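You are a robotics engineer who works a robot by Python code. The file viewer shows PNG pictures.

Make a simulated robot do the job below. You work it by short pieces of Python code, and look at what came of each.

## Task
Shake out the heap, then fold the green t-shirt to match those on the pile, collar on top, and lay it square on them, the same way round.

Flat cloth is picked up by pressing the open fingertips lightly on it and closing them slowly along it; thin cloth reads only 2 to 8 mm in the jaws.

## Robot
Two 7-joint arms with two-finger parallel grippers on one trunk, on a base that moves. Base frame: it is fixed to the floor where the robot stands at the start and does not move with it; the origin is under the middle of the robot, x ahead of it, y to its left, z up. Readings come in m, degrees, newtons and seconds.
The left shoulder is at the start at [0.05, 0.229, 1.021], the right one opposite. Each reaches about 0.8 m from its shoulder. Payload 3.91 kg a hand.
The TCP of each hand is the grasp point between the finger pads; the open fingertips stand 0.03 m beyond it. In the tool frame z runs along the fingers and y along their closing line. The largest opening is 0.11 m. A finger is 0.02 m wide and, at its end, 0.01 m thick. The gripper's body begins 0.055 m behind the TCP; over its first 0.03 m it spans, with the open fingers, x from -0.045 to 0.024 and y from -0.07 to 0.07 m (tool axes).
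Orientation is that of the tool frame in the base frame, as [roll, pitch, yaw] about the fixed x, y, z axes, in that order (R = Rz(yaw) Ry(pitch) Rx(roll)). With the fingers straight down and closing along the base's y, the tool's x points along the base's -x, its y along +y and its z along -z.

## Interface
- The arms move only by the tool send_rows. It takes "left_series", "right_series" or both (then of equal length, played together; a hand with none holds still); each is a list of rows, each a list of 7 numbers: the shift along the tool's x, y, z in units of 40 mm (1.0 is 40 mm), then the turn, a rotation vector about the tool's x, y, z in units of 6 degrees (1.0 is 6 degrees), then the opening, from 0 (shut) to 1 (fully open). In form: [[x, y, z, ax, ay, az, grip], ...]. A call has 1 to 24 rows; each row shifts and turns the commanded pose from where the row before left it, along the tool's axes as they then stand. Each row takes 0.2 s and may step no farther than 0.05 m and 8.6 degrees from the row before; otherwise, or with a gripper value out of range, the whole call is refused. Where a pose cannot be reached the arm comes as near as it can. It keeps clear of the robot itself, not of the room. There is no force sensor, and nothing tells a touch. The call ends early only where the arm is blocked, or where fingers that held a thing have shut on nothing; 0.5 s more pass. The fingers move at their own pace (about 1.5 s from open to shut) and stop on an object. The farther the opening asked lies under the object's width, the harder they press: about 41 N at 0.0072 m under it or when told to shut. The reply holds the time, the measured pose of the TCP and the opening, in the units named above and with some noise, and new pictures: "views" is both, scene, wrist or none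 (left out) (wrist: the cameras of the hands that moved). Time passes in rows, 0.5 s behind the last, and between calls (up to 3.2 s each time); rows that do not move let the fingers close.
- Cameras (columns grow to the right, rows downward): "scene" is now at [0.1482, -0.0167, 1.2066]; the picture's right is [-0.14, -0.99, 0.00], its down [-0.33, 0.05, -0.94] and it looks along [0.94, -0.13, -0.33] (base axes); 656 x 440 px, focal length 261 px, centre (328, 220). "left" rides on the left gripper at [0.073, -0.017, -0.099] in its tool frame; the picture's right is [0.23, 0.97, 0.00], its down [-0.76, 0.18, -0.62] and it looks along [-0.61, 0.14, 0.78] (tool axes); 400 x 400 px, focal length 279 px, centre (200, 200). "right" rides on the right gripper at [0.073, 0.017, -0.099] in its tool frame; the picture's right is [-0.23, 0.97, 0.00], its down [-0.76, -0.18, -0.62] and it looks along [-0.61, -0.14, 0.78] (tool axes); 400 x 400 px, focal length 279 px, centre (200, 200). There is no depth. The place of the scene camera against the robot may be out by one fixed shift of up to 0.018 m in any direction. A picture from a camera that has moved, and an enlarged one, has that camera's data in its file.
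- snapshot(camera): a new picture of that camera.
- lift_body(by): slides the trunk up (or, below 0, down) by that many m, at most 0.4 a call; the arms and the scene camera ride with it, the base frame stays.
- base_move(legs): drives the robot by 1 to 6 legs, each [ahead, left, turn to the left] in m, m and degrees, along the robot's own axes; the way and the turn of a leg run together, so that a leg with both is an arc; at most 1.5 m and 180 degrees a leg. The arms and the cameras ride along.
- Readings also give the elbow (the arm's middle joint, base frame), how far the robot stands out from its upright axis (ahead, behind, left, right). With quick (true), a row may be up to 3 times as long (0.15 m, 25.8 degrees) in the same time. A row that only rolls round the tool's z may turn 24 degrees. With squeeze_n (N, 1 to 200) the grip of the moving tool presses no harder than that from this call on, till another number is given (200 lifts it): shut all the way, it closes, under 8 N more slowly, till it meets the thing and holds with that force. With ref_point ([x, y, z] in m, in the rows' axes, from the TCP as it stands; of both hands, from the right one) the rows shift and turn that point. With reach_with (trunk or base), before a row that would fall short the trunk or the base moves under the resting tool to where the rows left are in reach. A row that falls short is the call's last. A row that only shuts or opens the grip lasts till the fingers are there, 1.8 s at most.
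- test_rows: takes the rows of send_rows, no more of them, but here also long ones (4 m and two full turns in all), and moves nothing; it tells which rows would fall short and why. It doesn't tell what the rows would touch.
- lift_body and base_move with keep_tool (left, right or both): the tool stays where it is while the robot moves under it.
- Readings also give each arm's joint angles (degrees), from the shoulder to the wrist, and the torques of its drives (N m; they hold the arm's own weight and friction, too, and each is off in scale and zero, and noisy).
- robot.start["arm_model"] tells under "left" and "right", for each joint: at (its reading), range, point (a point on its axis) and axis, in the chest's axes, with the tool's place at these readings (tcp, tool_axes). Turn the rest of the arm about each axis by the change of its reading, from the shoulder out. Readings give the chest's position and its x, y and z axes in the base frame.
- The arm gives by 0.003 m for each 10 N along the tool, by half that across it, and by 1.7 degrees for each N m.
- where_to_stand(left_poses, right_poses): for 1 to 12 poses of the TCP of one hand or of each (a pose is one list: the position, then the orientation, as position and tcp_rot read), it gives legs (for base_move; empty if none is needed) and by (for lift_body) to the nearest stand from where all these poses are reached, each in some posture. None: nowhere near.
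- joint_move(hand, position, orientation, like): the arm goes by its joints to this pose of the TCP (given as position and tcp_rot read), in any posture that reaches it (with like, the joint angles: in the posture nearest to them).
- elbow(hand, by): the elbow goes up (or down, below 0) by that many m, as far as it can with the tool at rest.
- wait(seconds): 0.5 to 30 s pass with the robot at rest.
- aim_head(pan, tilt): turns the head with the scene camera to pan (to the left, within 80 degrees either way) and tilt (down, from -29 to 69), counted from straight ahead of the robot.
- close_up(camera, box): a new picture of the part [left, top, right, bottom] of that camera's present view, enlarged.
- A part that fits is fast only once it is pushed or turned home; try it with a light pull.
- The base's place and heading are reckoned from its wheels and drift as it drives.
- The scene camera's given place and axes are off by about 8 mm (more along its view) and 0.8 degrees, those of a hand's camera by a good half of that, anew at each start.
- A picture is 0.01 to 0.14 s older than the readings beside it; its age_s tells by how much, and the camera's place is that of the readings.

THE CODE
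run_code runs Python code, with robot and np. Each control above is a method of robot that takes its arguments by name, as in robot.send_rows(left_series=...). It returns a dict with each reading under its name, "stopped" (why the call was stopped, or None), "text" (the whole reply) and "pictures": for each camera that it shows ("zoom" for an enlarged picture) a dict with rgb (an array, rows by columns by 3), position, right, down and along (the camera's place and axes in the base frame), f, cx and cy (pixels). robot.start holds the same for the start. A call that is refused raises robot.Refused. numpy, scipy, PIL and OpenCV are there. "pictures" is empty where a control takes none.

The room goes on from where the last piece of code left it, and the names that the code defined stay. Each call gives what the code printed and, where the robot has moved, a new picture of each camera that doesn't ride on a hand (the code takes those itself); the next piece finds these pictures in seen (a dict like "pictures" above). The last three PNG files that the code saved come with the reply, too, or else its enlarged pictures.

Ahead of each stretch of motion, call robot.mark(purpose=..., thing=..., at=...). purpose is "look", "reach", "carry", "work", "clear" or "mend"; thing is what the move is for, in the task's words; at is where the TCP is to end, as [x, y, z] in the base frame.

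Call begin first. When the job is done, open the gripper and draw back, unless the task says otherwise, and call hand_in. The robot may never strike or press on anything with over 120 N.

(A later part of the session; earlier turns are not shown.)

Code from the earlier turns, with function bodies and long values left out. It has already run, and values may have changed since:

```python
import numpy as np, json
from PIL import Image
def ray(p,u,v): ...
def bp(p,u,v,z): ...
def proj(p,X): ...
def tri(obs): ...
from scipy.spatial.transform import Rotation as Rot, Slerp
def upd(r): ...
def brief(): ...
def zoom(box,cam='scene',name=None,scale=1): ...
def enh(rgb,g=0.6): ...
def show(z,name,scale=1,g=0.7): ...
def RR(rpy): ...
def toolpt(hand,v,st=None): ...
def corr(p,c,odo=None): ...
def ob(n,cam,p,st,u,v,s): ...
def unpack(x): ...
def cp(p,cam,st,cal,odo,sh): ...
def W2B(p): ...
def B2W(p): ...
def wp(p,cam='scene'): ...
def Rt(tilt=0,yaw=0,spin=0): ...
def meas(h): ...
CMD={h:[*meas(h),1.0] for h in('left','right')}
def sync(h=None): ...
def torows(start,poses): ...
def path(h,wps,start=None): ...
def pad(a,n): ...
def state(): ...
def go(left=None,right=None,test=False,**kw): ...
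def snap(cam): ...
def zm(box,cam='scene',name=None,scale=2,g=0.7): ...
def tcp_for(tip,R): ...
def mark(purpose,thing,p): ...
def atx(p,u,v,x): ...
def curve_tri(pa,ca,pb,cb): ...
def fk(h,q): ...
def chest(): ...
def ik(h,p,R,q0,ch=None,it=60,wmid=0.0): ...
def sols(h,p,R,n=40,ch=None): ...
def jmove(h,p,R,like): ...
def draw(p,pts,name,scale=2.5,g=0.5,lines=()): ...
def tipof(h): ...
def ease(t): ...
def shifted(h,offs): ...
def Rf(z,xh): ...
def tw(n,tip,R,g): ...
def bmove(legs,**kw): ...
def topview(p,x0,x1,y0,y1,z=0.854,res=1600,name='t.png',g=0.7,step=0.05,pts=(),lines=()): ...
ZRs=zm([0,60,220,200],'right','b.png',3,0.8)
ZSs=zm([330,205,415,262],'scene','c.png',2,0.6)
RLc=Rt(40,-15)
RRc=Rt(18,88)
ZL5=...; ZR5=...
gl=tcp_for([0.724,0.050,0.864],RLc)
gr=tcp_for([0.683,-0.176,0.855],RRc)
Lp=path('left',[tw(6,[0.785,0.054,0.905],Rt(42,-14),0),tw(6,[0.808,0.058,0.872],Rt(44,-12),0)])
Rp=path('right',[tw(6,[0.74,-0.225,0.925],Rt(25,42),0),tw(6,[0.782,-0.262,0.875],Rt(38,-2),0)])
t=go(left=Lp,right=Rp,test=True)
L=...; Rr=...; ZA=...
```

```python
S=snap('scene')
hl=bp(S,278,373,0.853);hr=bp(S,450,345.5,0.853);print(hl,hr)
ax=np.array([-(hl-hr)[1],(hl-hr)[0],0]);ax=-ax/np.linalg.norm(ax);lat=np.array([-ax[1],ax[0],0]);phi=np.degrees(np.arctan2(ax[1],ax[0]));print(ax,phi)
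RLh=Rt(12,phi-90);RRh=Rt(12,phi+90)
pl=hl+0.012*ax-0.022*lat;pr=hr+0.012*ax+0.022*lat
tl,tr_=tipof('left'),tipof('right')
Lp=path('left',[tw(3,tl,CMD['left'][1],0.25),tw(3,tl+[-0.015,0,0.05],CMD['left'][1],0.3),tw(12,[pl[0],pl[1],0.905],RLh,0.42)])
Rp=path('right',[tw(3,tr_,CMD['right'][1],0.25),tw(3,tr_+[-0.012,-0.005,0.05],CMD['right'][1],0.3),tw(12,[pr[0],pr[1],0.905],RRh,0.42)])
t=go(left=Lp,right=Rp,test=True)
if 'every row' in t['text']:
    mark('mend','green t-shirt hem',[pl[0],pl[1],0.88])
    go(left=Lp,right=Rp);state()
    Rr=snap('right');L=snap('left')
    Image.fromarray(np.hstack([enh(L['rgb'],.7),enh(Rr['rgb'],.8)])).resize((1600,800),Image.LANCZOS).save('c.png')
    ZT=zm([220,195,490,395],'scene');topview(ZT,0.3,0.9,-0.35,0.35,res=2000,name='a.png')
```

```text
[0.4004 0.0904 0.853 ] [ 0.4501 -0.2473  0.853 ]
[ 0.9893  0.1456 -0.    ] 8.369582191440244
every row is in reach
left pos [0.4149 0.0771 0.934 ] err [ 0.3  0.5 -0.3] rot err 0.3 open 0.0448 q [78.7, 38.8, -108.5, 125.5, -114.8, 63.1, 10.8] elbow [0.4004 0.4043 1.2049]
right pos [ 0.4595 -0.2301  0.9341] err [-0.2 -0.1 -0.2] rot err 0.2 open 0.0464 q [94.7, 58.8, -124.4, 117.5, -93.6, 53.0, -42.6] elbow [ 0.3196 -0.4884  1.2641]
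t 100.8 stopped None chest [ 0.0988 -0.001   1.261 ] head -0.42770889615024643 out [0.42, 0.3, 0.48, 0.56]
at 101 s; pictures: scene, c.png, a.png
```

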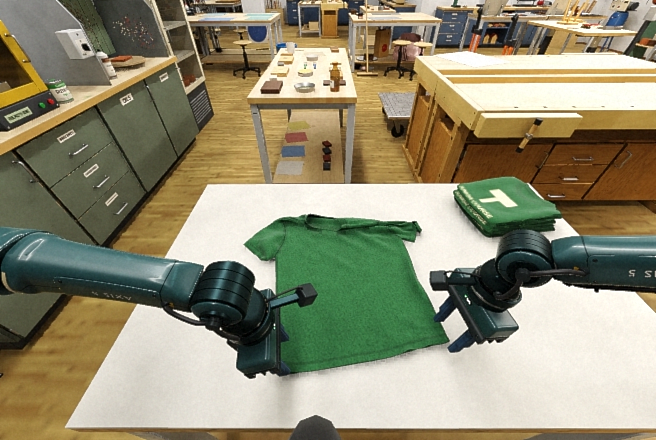

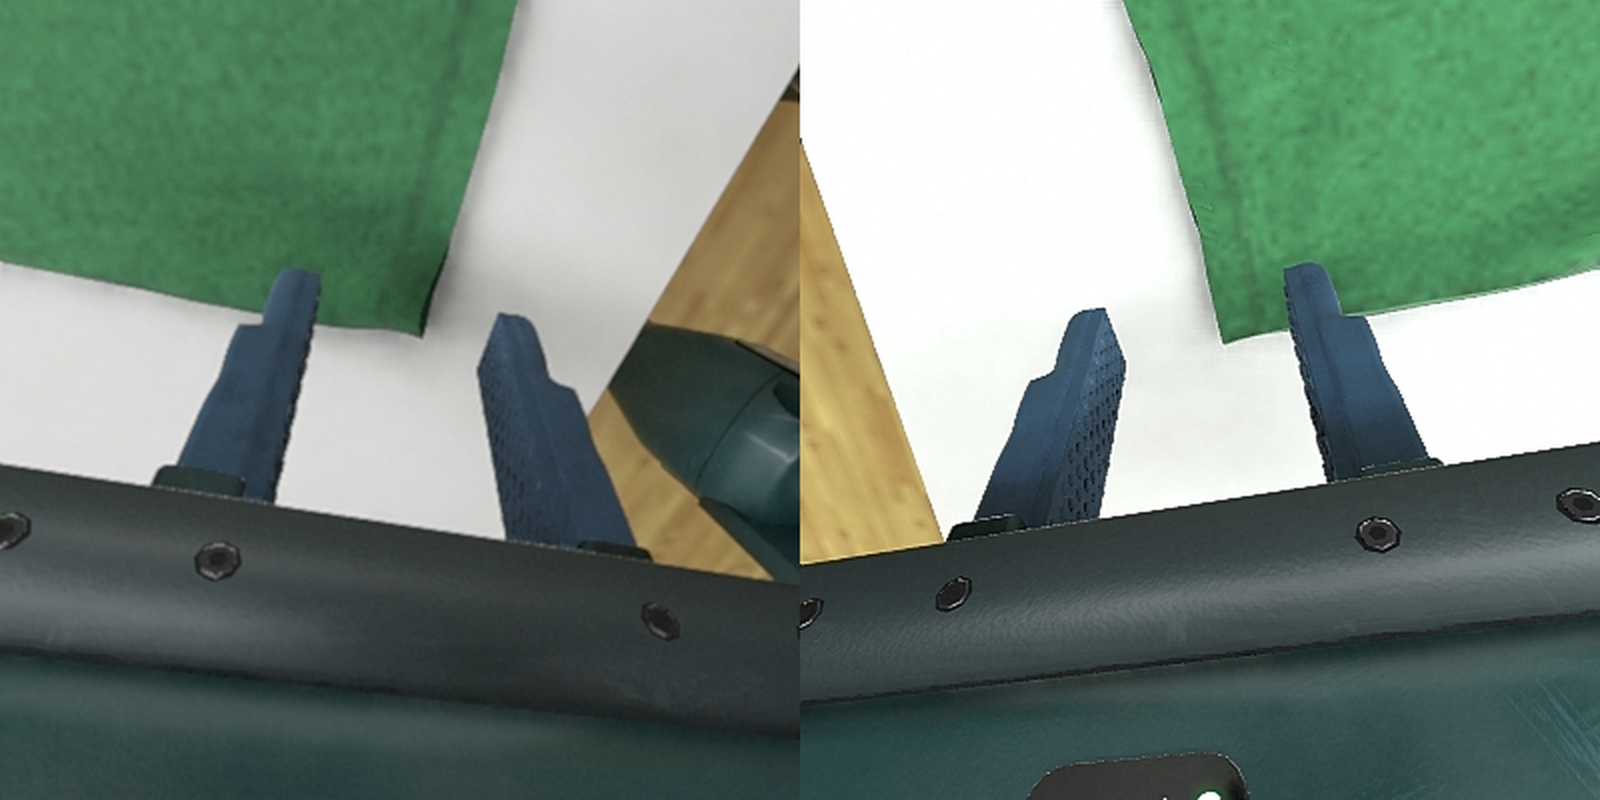

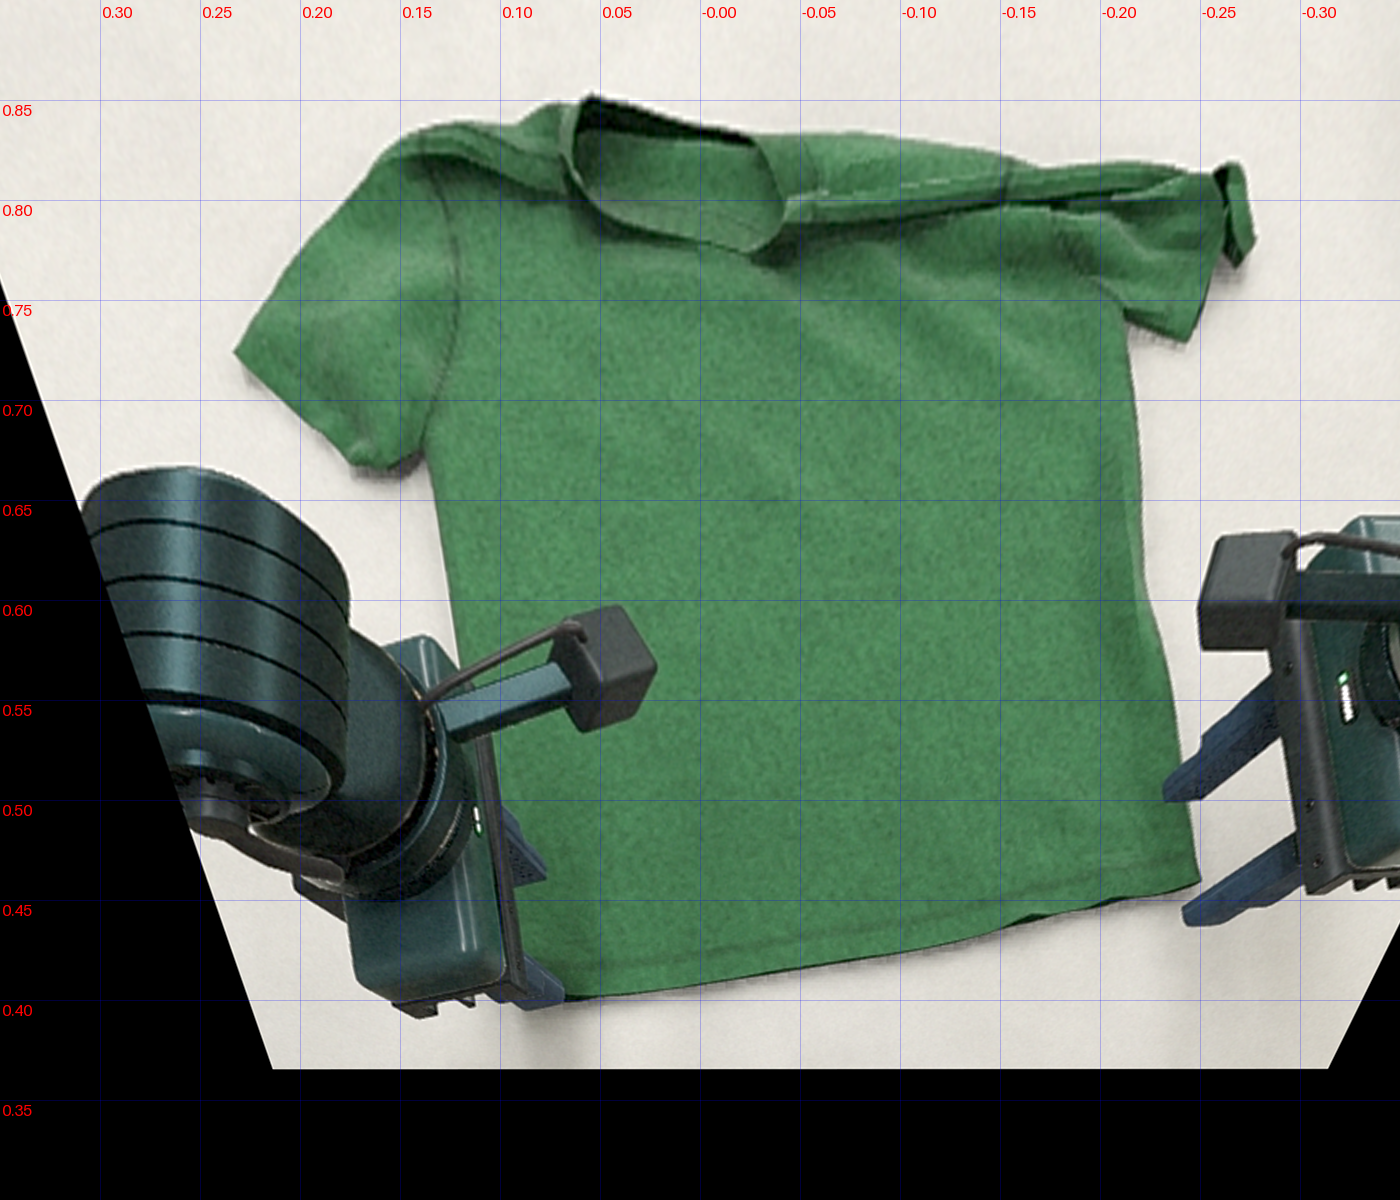

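```python
hl=bp(L,422/2,338/2,0.854);hr=bp(Rr,424/2,344/2,0.854);print(hl,hr)
RLh=Rot.from_rotvec(-np.radians(5)*lat).as_matrix()@Rt(12,phi-90);RRh=Rot.from_rotvec(-np.radians(5)*lat).as_matrix()@Rt(12,phi+90)
print(RLh[:,2],RRh[:,2])
pl=hl+0.014*ax-0.016*lat;pr=hr+0.014*ax+0.016*lat;pl[2]=pr[2]=0.8505
gl=tcp_for(pl,RLh);gr=tcp_for(pr,RRh)
mark('reach','green t-shirt hem',gl)
go(left=path('left',[(4,gl,RLh,0.42),(1,None,None,None)]),right=path('right',[(4,gr,RRh,0.42),(1,None,None,None)]))
print(meas('left')[0]-gl,meas('right')[0]-gr)
go(left=path('left',[(3,gl,RLh,0)]),right=path('right',[(3,gr,RRh,0)]));state()
Rr=snap('right');L=snap('left')
Image.fromarray(np.hstack([enh(L['rgb'],.7),enh(Rr['rgb'],.8)])).resize((1600,800),Image.LANCZOS).save('c.png')
```

```text
[0.3979 0.09   0.854 ] [ 0.4623 -0.2506  0.854 ]
[ 0.1146 -0.1933 -0.9744] [ 0.0541  0.2181 -0.9744]
[0.0003 0.0002 0.0029] [-0.001   0.0009  0.0048]
left pos [0.4126 0.072  0.8834] err [ 0.8 -0.3  1.6] rot err 0.2 open 0.0032 q [71.7, 35.6, -112.0, 122.2, -129.9, 61.9, 16.4] elbow [0.3997 0.3901 1.1709]
right pos [ 0.472  -0.2286  0.8859] err [1.4 1.  4.1] rot err 0.3 open 0.0064 q [85.1, 57.1, -122.3, 113.1, -104.5, 45.5, -40.0] elbow [ 0.3251 -0.4832  1.2341]
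t 108.5 stopped None chest [ 0.0982 -0.0005  1.2604] head -0.42770889615024643 out [0.43, 0.3, 0.46, 0.55]
at 109 s; pictures: scene, c.png
```

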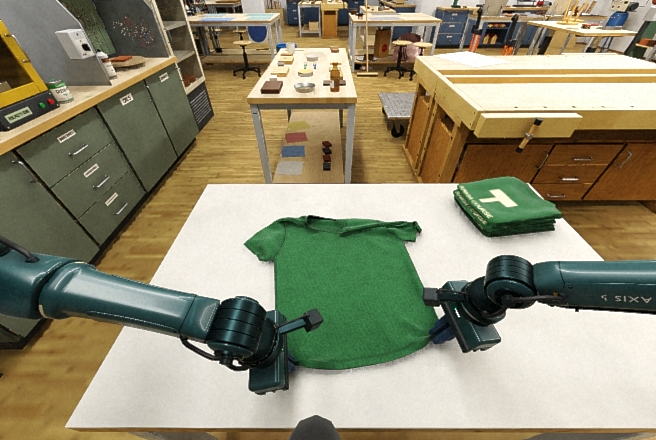

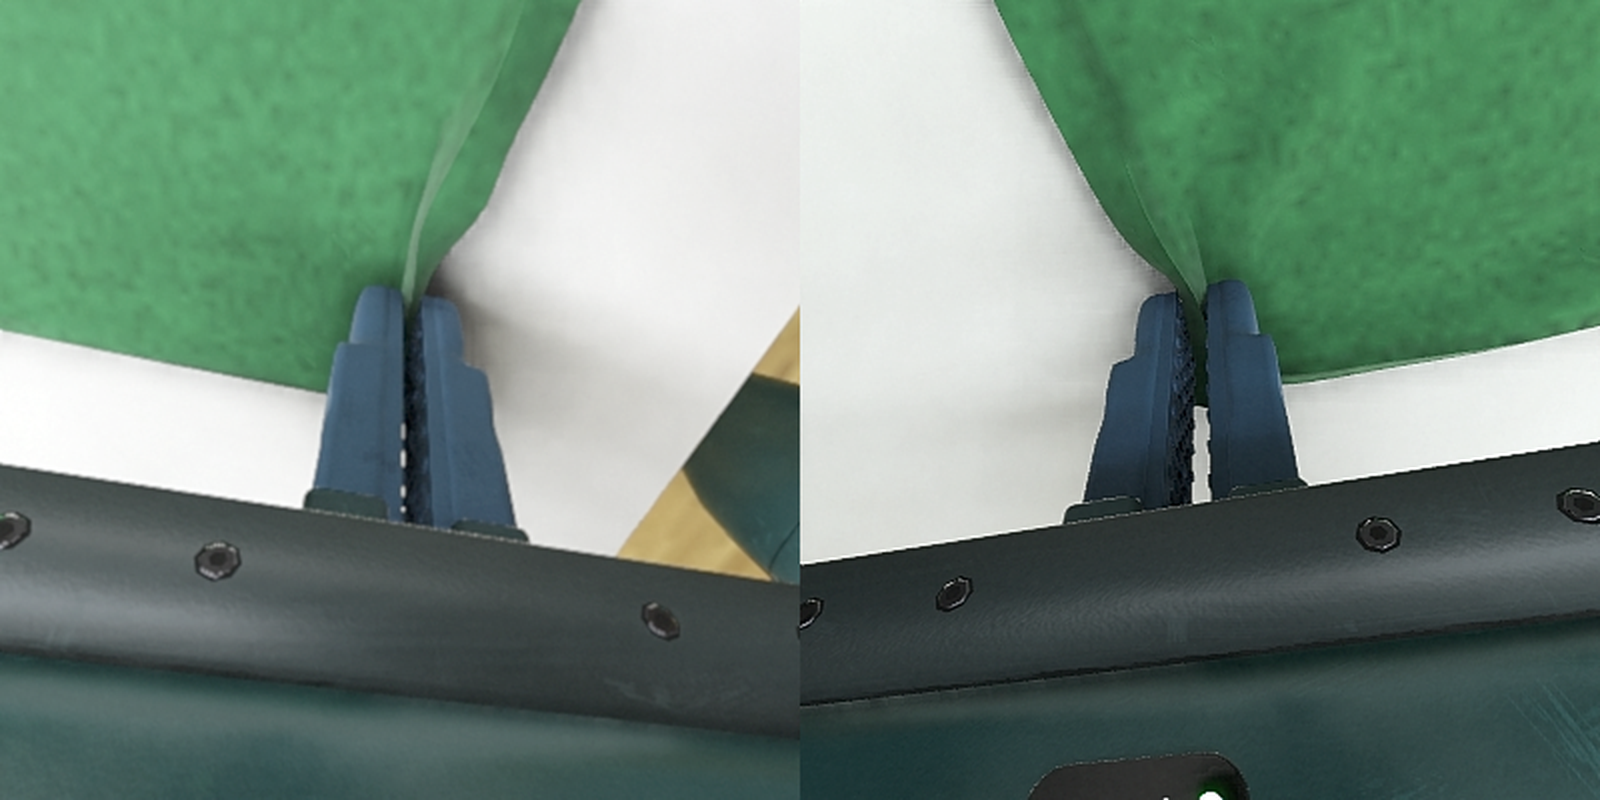

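```python
D=np.linalg.norm(tipof('left')-tipof('right'));print(D)
def two(n,c,ph,tl,D,gl=0,gr=0,inw=0.2):
    a=np.array([np.cos(np.radians(ph)),np.sin(np.radians(ph)),0]);l=np.array([-a[1],a[0],0]);t=np.radians(tl)
    z=a*np.sin(t)+np.array([0,0,-np.cos(t)])
    return tw(n,np.array(c)+l*D/2,Rf(z-inw*l,-l),gl),tw(n,np.array(c)-l*D/2,Rf(z+inw*l,l),gr)
def paths(ws): return path('left',[w[0] for w in ws]),path('right',[w[1] for w in ws])
Lp,Rp=paths([two(7,[0.55,-0.065,1.07],7,20,D),two(9,[0.79,-0.04,1.345],2,48,D),two(4,[0.79,-0.04,1.345],2,48,D)])
t=go(left=Lp,right=Rp,test=True)
if 'every row' in t['text']:
    mark('mend','green t-shirt hem',Lp[-1][0])
    go(left=Lp,right=Rp);state()
    ZA=zm([200,0,500,260],'scene','a.png',2.4,0.6)
    Rr=snap('right');L=snap('left')
    Image.fromarray(np.hstack([enh(L['rgb'],.7),enh(Rr['rgb'],.8)])).resize((1600,800),Image.LANCZOS).save('c.png')
```

```text
0.2950816592313226
every row is in reach
left pos [0.7642 0.112  1.3648] err [ 1.4 -0.6  0.1] rot err 0.3 open 0.0032 q [113.1, 23.9, -85.0, 66.1, -101.7, 69.8, -47.0] elbow [0.4195 0.3327 1.376 ]
right pos [ 0.7739 -0.1948  1.3644] err [ 0.4 -0.7 -0.3] rot err 0.3 open 0.0036 q [117.9, 31.0, -95.6, 62.8, -85.7, 61.5, -62.9] elbow [ 0.3898 -0.3752  1.3879]
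t 112.6 stopped None chest [ 0.099  -0.0008  1.2601] head -0.42770889615024643 out [0.71, 0.3, 0.4, 0.44]
at 114 s; pictures: scene, a.png, c.png
```

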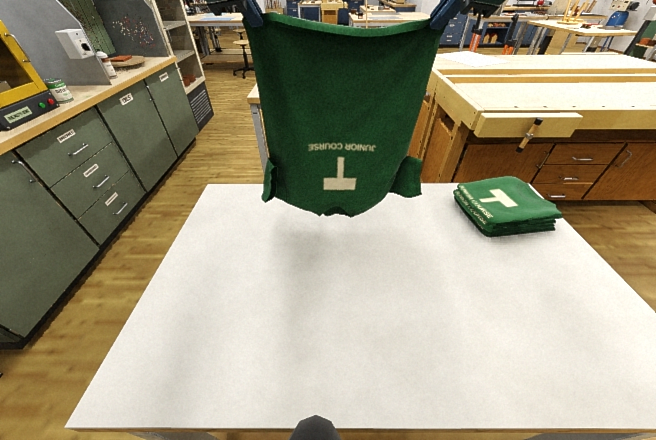

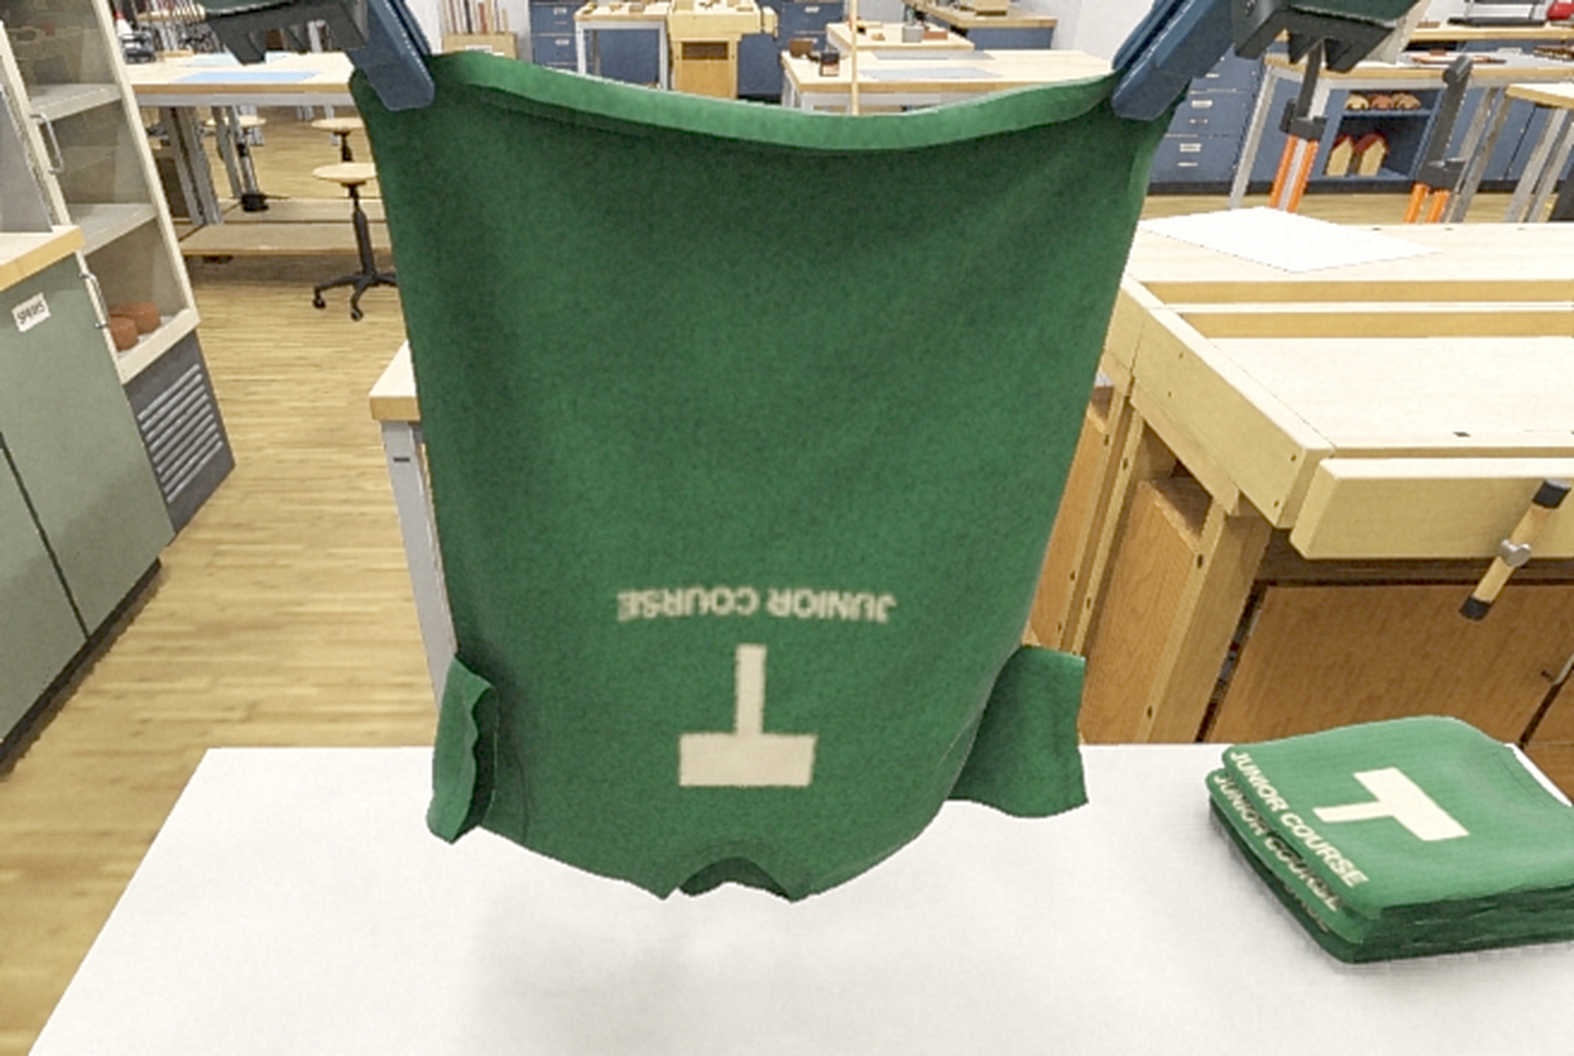

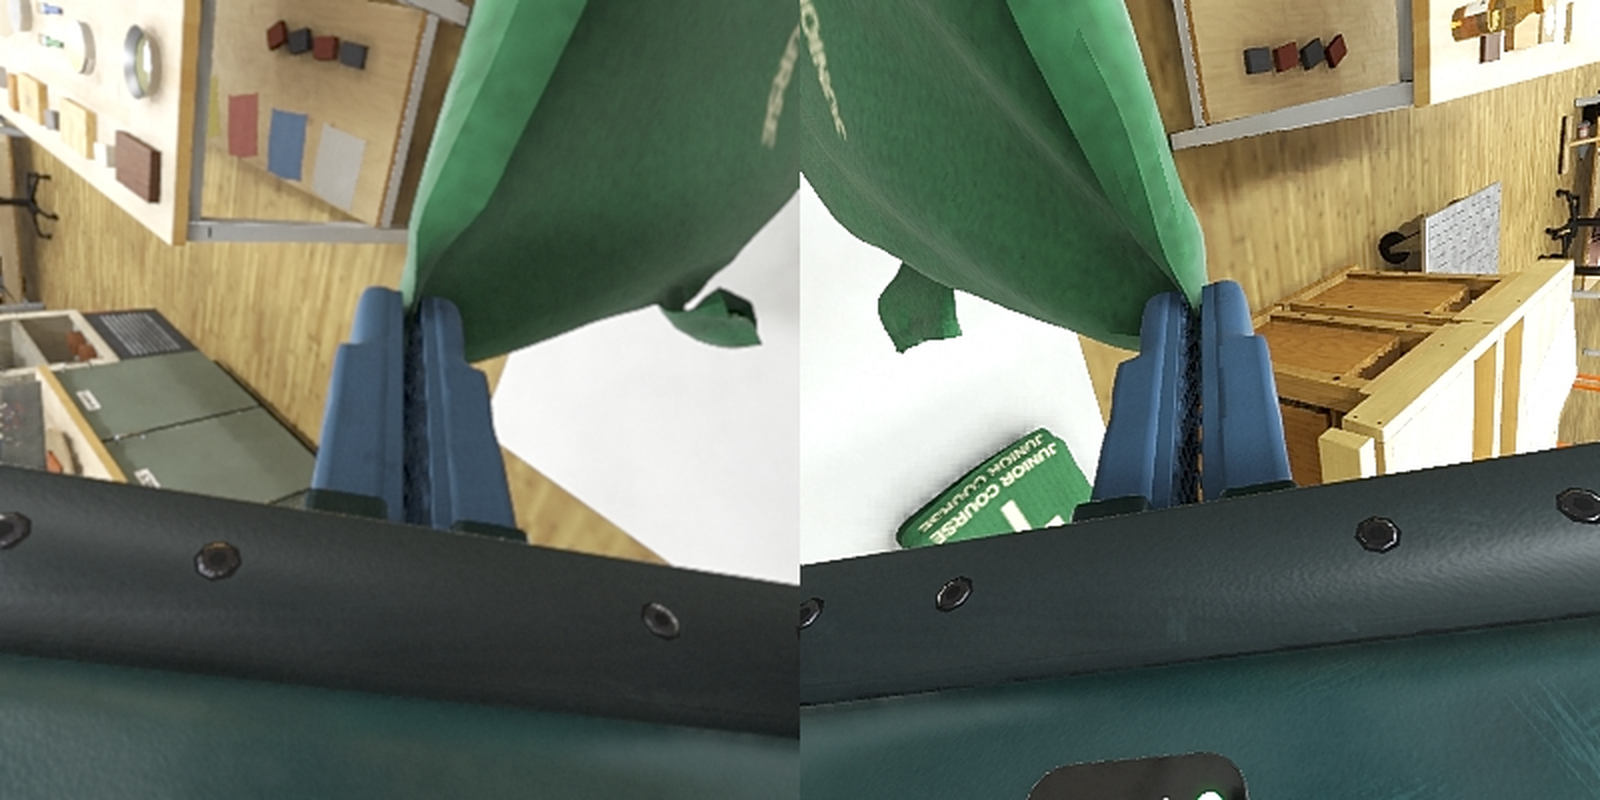

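```python
print('L cuff top',tri([(ZA,452/2.4,842/2.4),(L,760/2,345/2)]))
print('R cuff top',tri([(ZA,1087/2.4,801/2.4),(Rr,103/2,352/2)]))
print('print',tri([(ZA,893/2.4,598/2.4),(Rr,44/2,135/2)]),tri([(ZA,618/2.4,600/2.4),(L,770/2,145/2)]))
for xx in(0.8,0.83):print([atx(ZA,u/2.4,v/2.4,xx) for u,v in[(665,897),(795,900),(520,840),(950,800),(457,655),(1025,645)]])
a=zm([320,130,400,190],'left','a.png',2,0.5);b=zm([25,115,105,185],'right','b.png',2,0.5)
```

```text
L cuff top (array([0.76  , 0.1546, 0.9567]), [array([0.4, 0.1]), array([-0.2,  0.4])])
R cuff top (array([ 0.8069, -0.2583,  0.9531]), [array([-4.9, -0.4]), array([0.4, 4.6])])
print (array([ 0.7901, -0.1106,  1.1113]), [array([-2.5, -0.7]), array([0.3, 3.8])]) (array([0.7818, 0.0378, 1.1144]), [array([ 2.3, -0.3]), array([-1.2,  3.4])])
[array([0.8   , 0.0214, 0.8708]), array([ 0.8   , -0.0732,  0.8675]), array([0.8   , 0.1203, 0.9249]), array([ 0.8   , -0.1716,  0.9586]), array([0.8   , 0.1409, 1.0692]), array([ 0.8   , -0.1981,  1.0745])]
[array([0.83  , 0.0228, 0.843 ]), array([ 0.83  , -0.0767,  0.8395]), array([0.83 , 0.127, 0.9  ]), array([ 0.83  , -0.1804,  0.9355]), array([0.83  , 0.1488, 1.0519]), array([ 0.83  , -0.2083,  1.0575])]
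at 117 s; pictures: a.png, b.png
```

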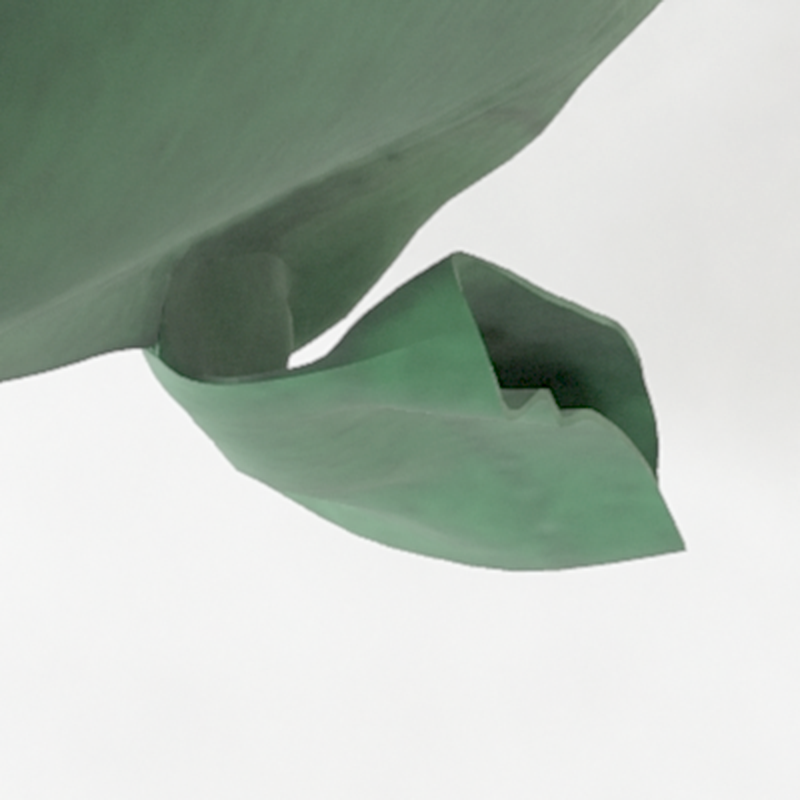

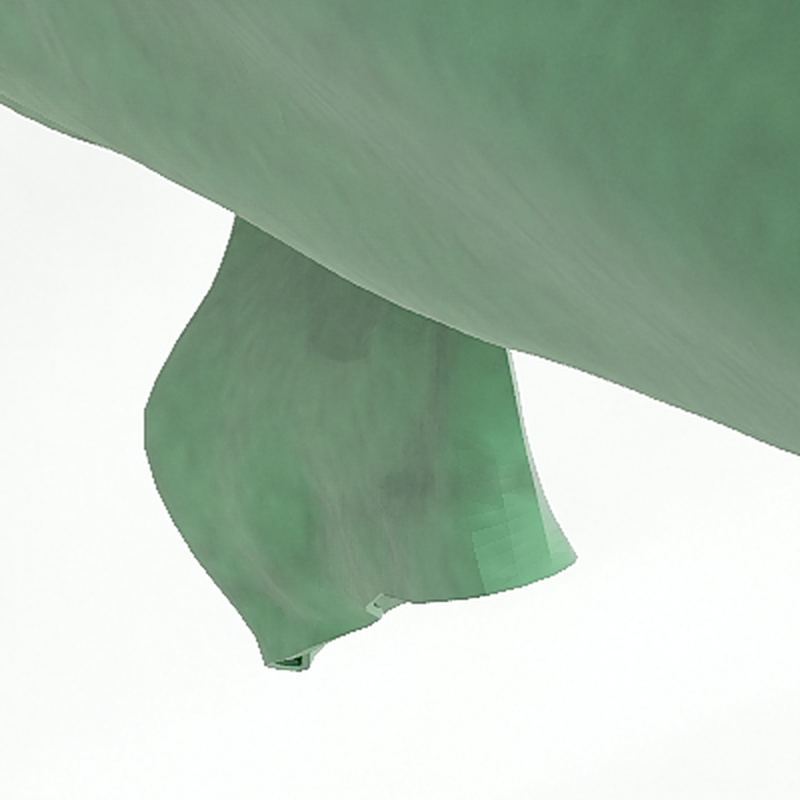

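```python
def two(n,c,ph,tl,D,dz=0,gl=0,gr=0,inw=0.2):
    a=np.array([np.cos(np.radians(ph)),np.sin(np.radians(ph)),0]);l=np.array([-a[1],a[0],0]);t=np.radians(tl)
    z=a*np.sin(t)+np.array([0,0,-np.cos(t)]);h=l*np.sqrt(D*D-dz*dz)/2+[0,0,dz/2]
    return tw(n,np.array(c)+h,Rf(z-inw*l,-l),gl),tw(n,np.array(c)-h,Rf(z+inw*l,l),gr)
Lp,Rp=paths([two(6,[0.735,0.02,1.285],-4,45,D,-0.035),two(7,[0.65,-0.075,1.215],-6,40,D,-0.05)])
t=go(left=Lp,right=Rp,test=True)
if 'every row' in t['text']:
    mark('work','green t-shirt',Lp[-1][0])
    go(left=Lp,right=Rp);state()
    ZA=zm([220,100,490,280],'scene','a.png',2.4,0.6)
    Rr=snap('right');L=snap('left')
    Image.fromarray(np.hstack([enh(L['rgb'],.7),enh(Rr['rgb'],.8)])).resize((1600,800),Image.LANCZOS).save('c.png')
```

```text
every row is in reach
left pos [0.6482 0.0767 1.2121] err [ 1.2 -0.7 -0.4] rot err 0.1 open 0.0032 q [103.3, 37.1, -89.3, 104.3, -108.1, 67.2, -26.9] elbow [0.4053 0.3964 1.3199]
right pos [ 0.6154 -0.2249  1.2619] err [ 0.  -1.4 -0.6] rot err 0.1 open 0.0036 q [125.3, 56.0, -105.4, 111.8, -96.1, 66.3, -29.6] elbow [ 0.3015 -0.4785  1.365 ]
t 121.0 stopped None chest [ 0.099  -0.0009  1.2599] head -0.42770889615024643 out [0.58, 0.3, 0.46, 0.54]
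at 122 s; pictures: scene, a.png, c.png
```

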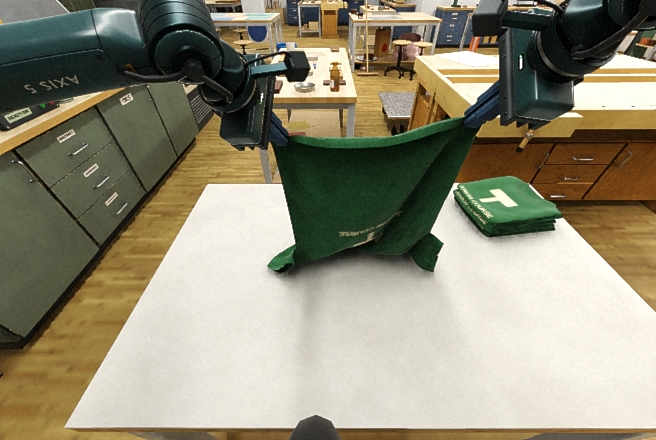

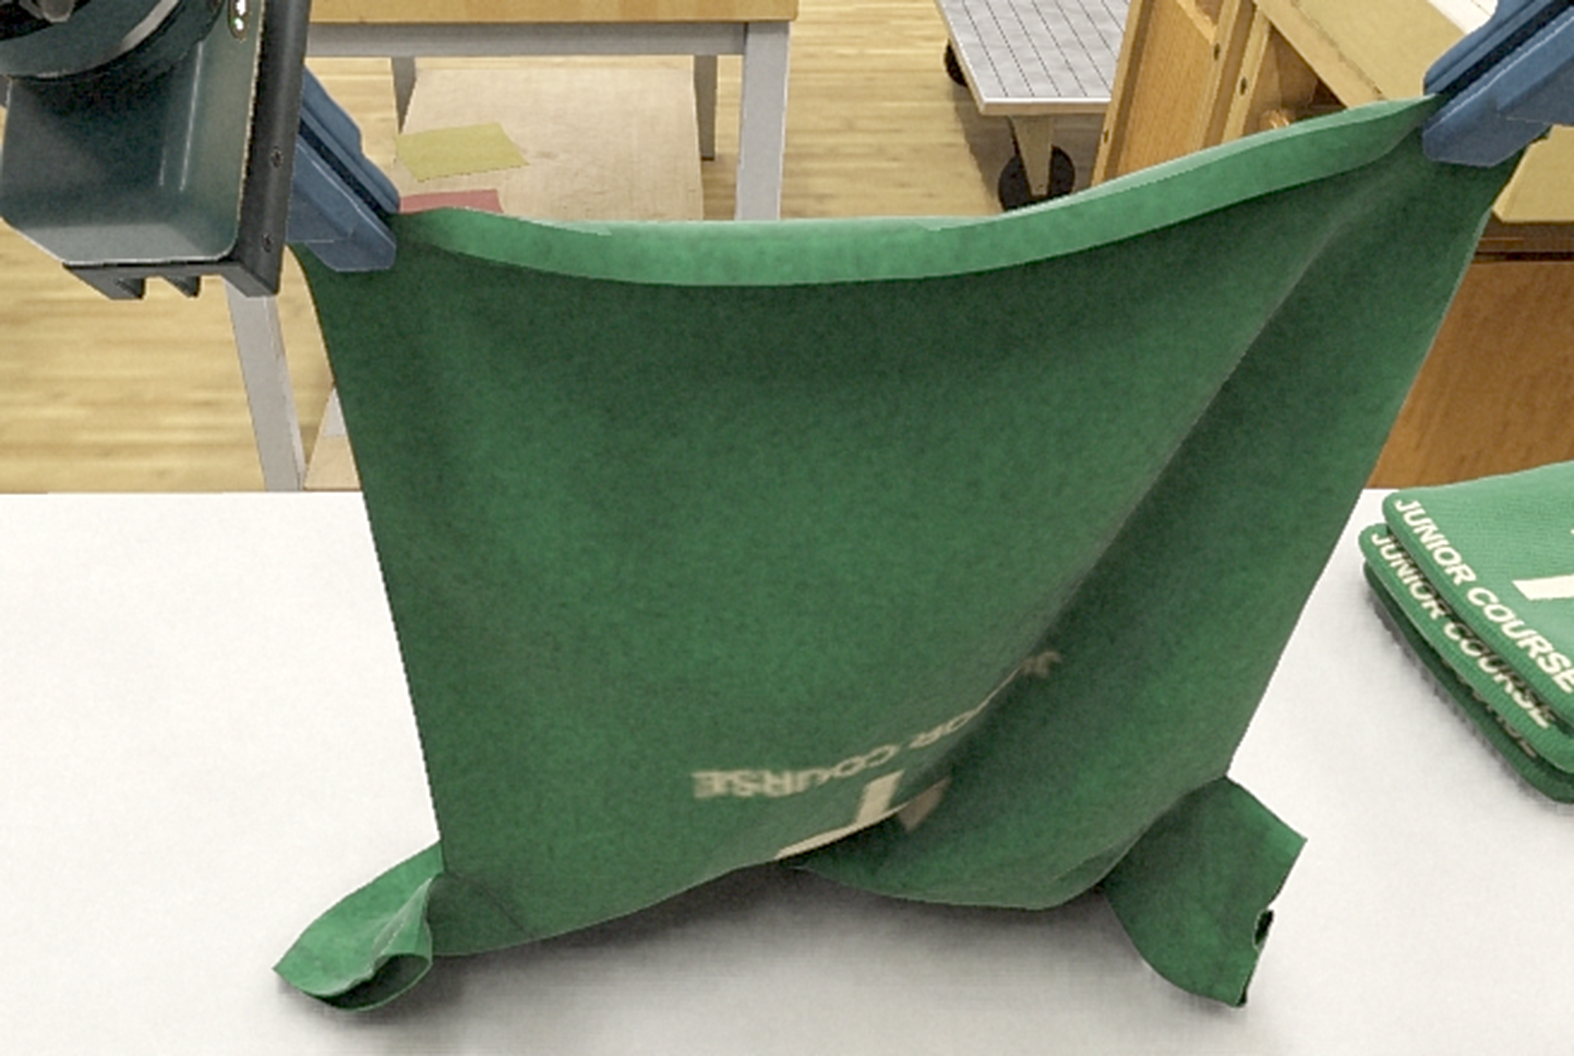

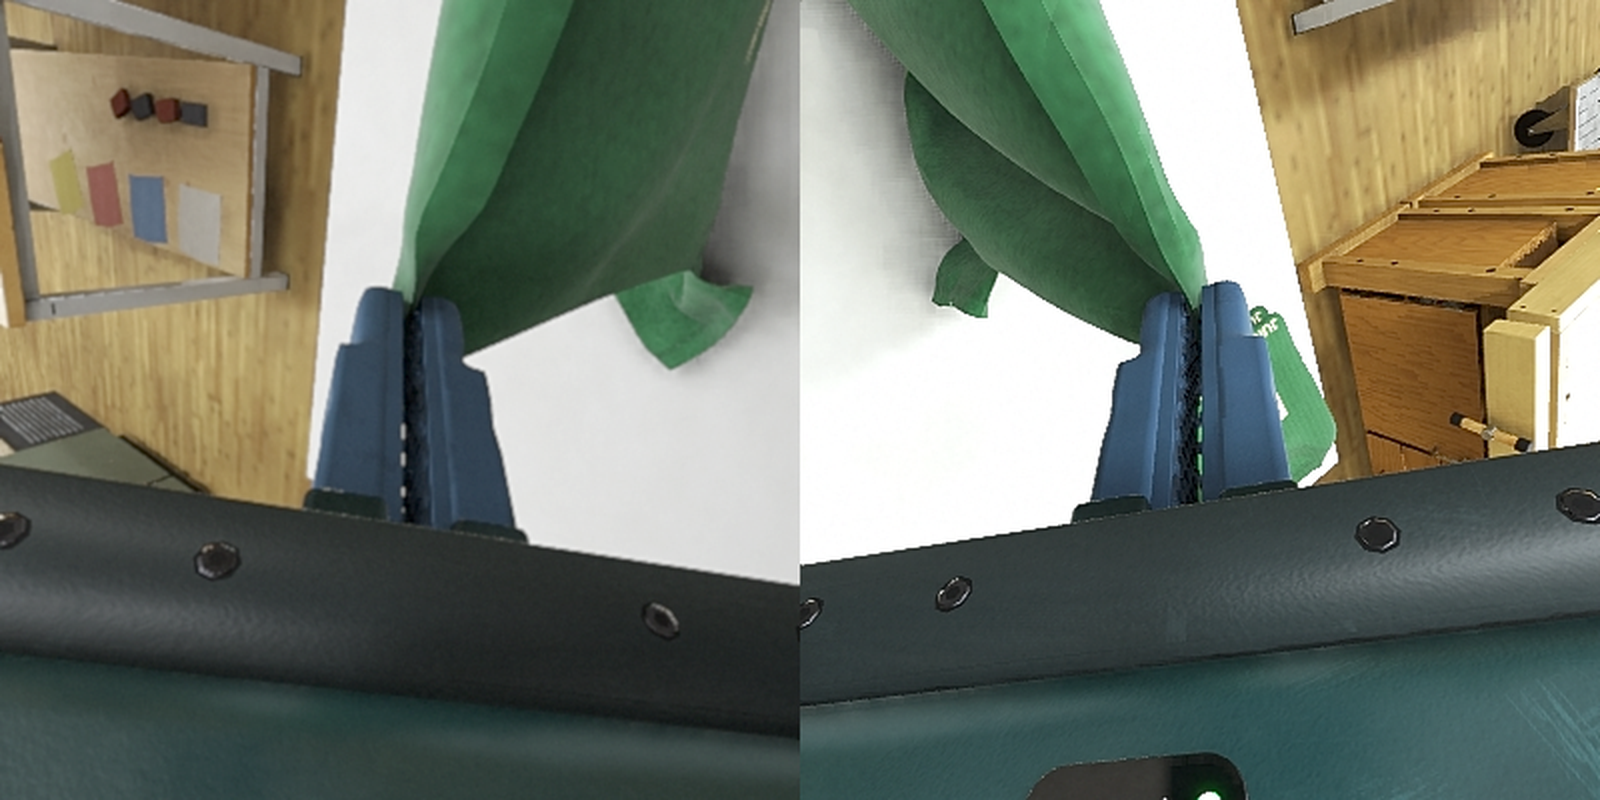

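```python
Lp,Rp=paths([two(7,[0.565,0.0,1.125],2,32,D,0.01),two(6,[0.45,-0.02,0.995],0,20,D),two(7,[0.352,-0.025,0.868],0,10,D+0.003)])
t=go(left=Lp,right=Rp,test=True)
if 'every row' in t['text']:
    mark('work','green t-shirt',Lp[-1][0])
    go(left=Lp,right=Rp);state()
    ZT=zm([200,195,500,425],'scene');topview(ZT,0.3,0.9,-0.35,0.35,res=2000,name='a.png')
    Rr=snap('right');L=snap('left')
    Image.fromarray(np.hstack([enh(L['rgb'],.7),enh(Rr['rgb'],.8)])).resize((1600,800),Image.LANCZOS).save('c.png')
```

```text
every row is in reach
left pos [0.3478 0.1302 0.8969] err [ 0.9  0.3 -0.1] rot err 0.4 open 0.0032 q [67.0, 50.3, -115.8, 139.0, -146.2, 66.3, 12.0] elbow [0.3449 0.4522 1.17  ]
right pos [ 0.3465 -0.1795  0.8972] err [-0.4  0.4  0.2] rot err 0.4 open 0.0036 q [74.1, 59.9, -124.0, 140.1, -146.5, 57.7, 5.8] elbow [ 0.3051 -0.4917  1.203 ]
t 126.7 stopped None chest [ 0.0989 -0.0008  1.2603] head -0.42770889615024643 out [0.31, 0.3, 0.52, 0.56]
at 127 s; pictures: scene, a.png, c.png
```

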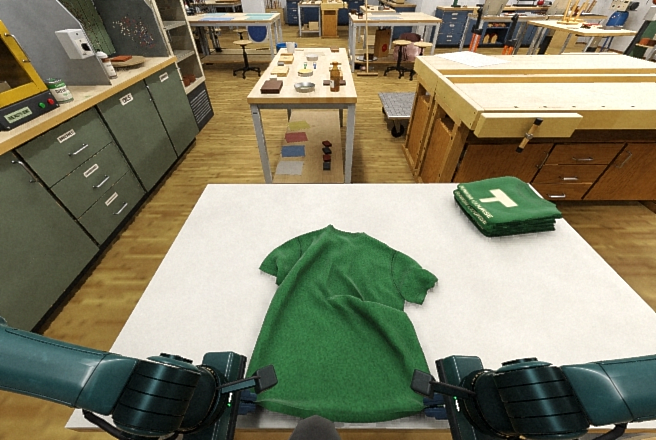

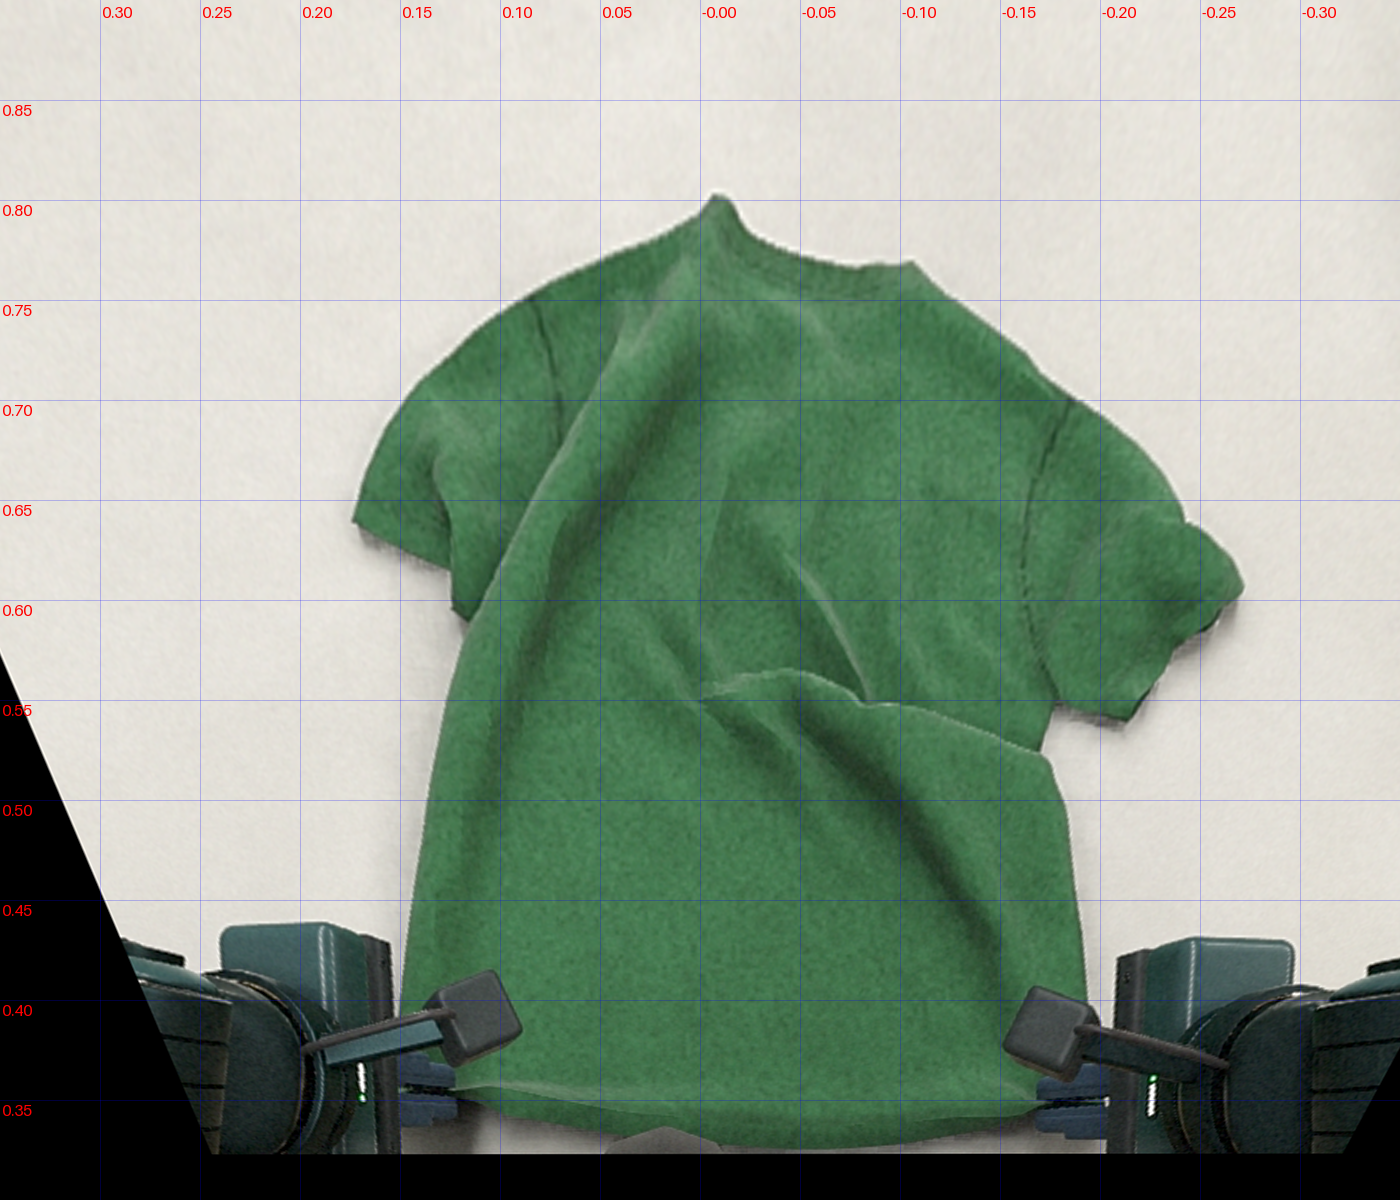

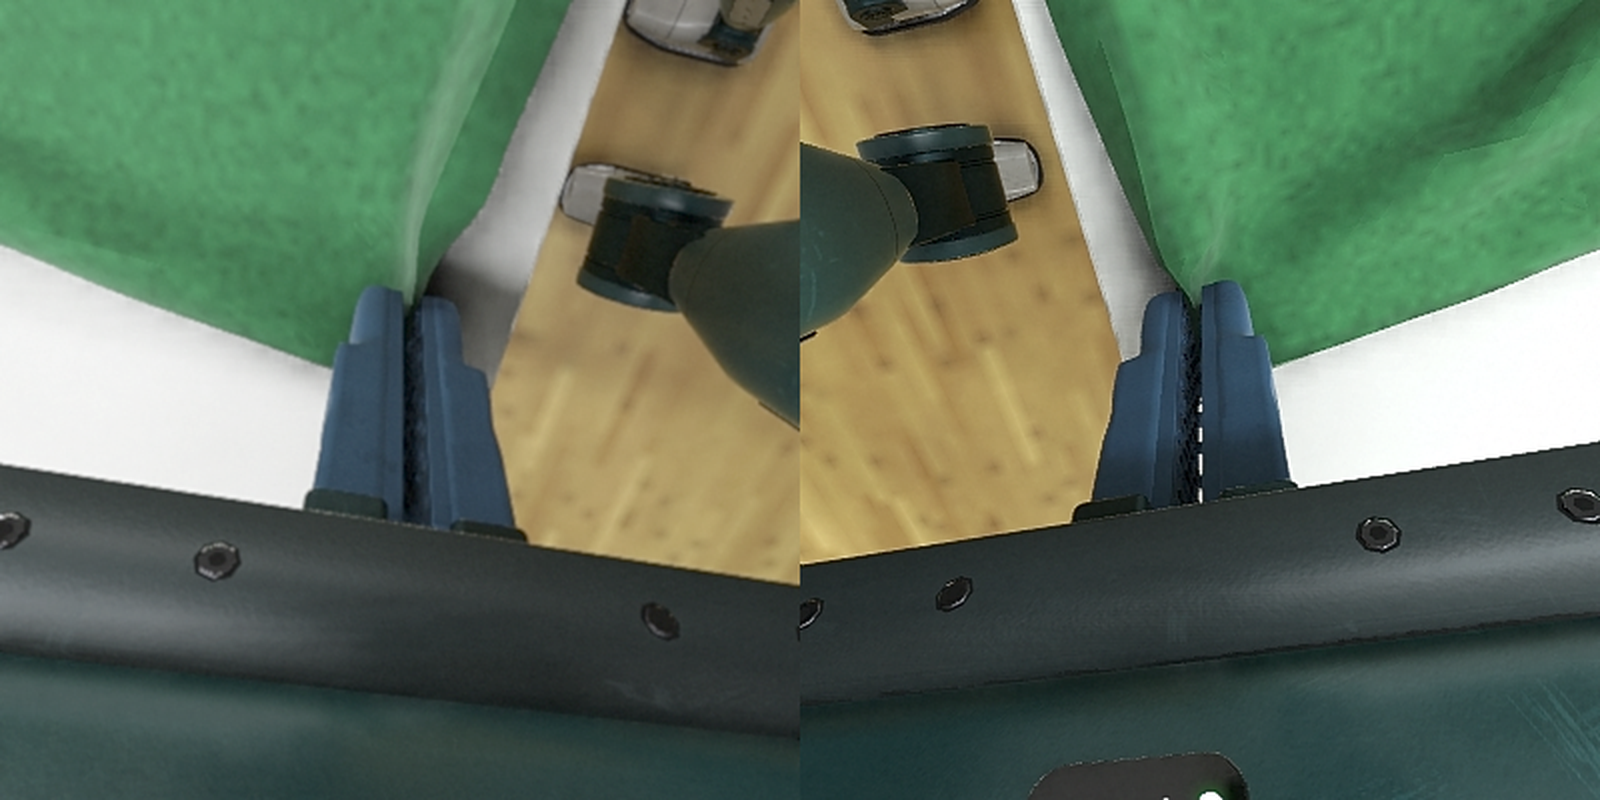

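```python
Lp,Rp=paths([two(4,[0.355,0.02,0.90],-7,0,D+0.003),two(5,[0.331,0.05,0.868],-12,-6,D+0.006)])
t=go(left=Lp,right=Rp,test=True)
if 'every row' in t['text']:
    mark('work','green t-shirt',Lp[-1][0])
    go(left=Lp,right=Rp);state()
    ZT=zm([180,205,500,435],'scene');topview(ZT,0.3,0.9,-0.35,0.35,res=2000,name='a.png')
```

```text
every row is in reach
left pos [0.3675 0.2029 0.8968] err [ 0.9  0.6 -0.5] rot err 0.2 open 0.0032 q [79.2, 61.4, -118.9, 128.5, -108.0, 57.5, -31.3] elbow [0.3129 0.49   1.2201]
right pos [ 0.3016 -0.1021  0.8971] err [ 0.1  1.6 -0.2] rot err 0.1 open 0.0032 q [67.8, 42.5, -115.4, 137.5, -131.3, 64.5, 25.6] elbow [ 0.3642 -0.4289  1.1611]
t 128.9 stopped None chest [ 0.099  -0.0007  1.2599] head -0.42770889615024643 out [0.34, 0.3, 0.56, 0.49]
at 129 s; pictures: scene, a.png
```

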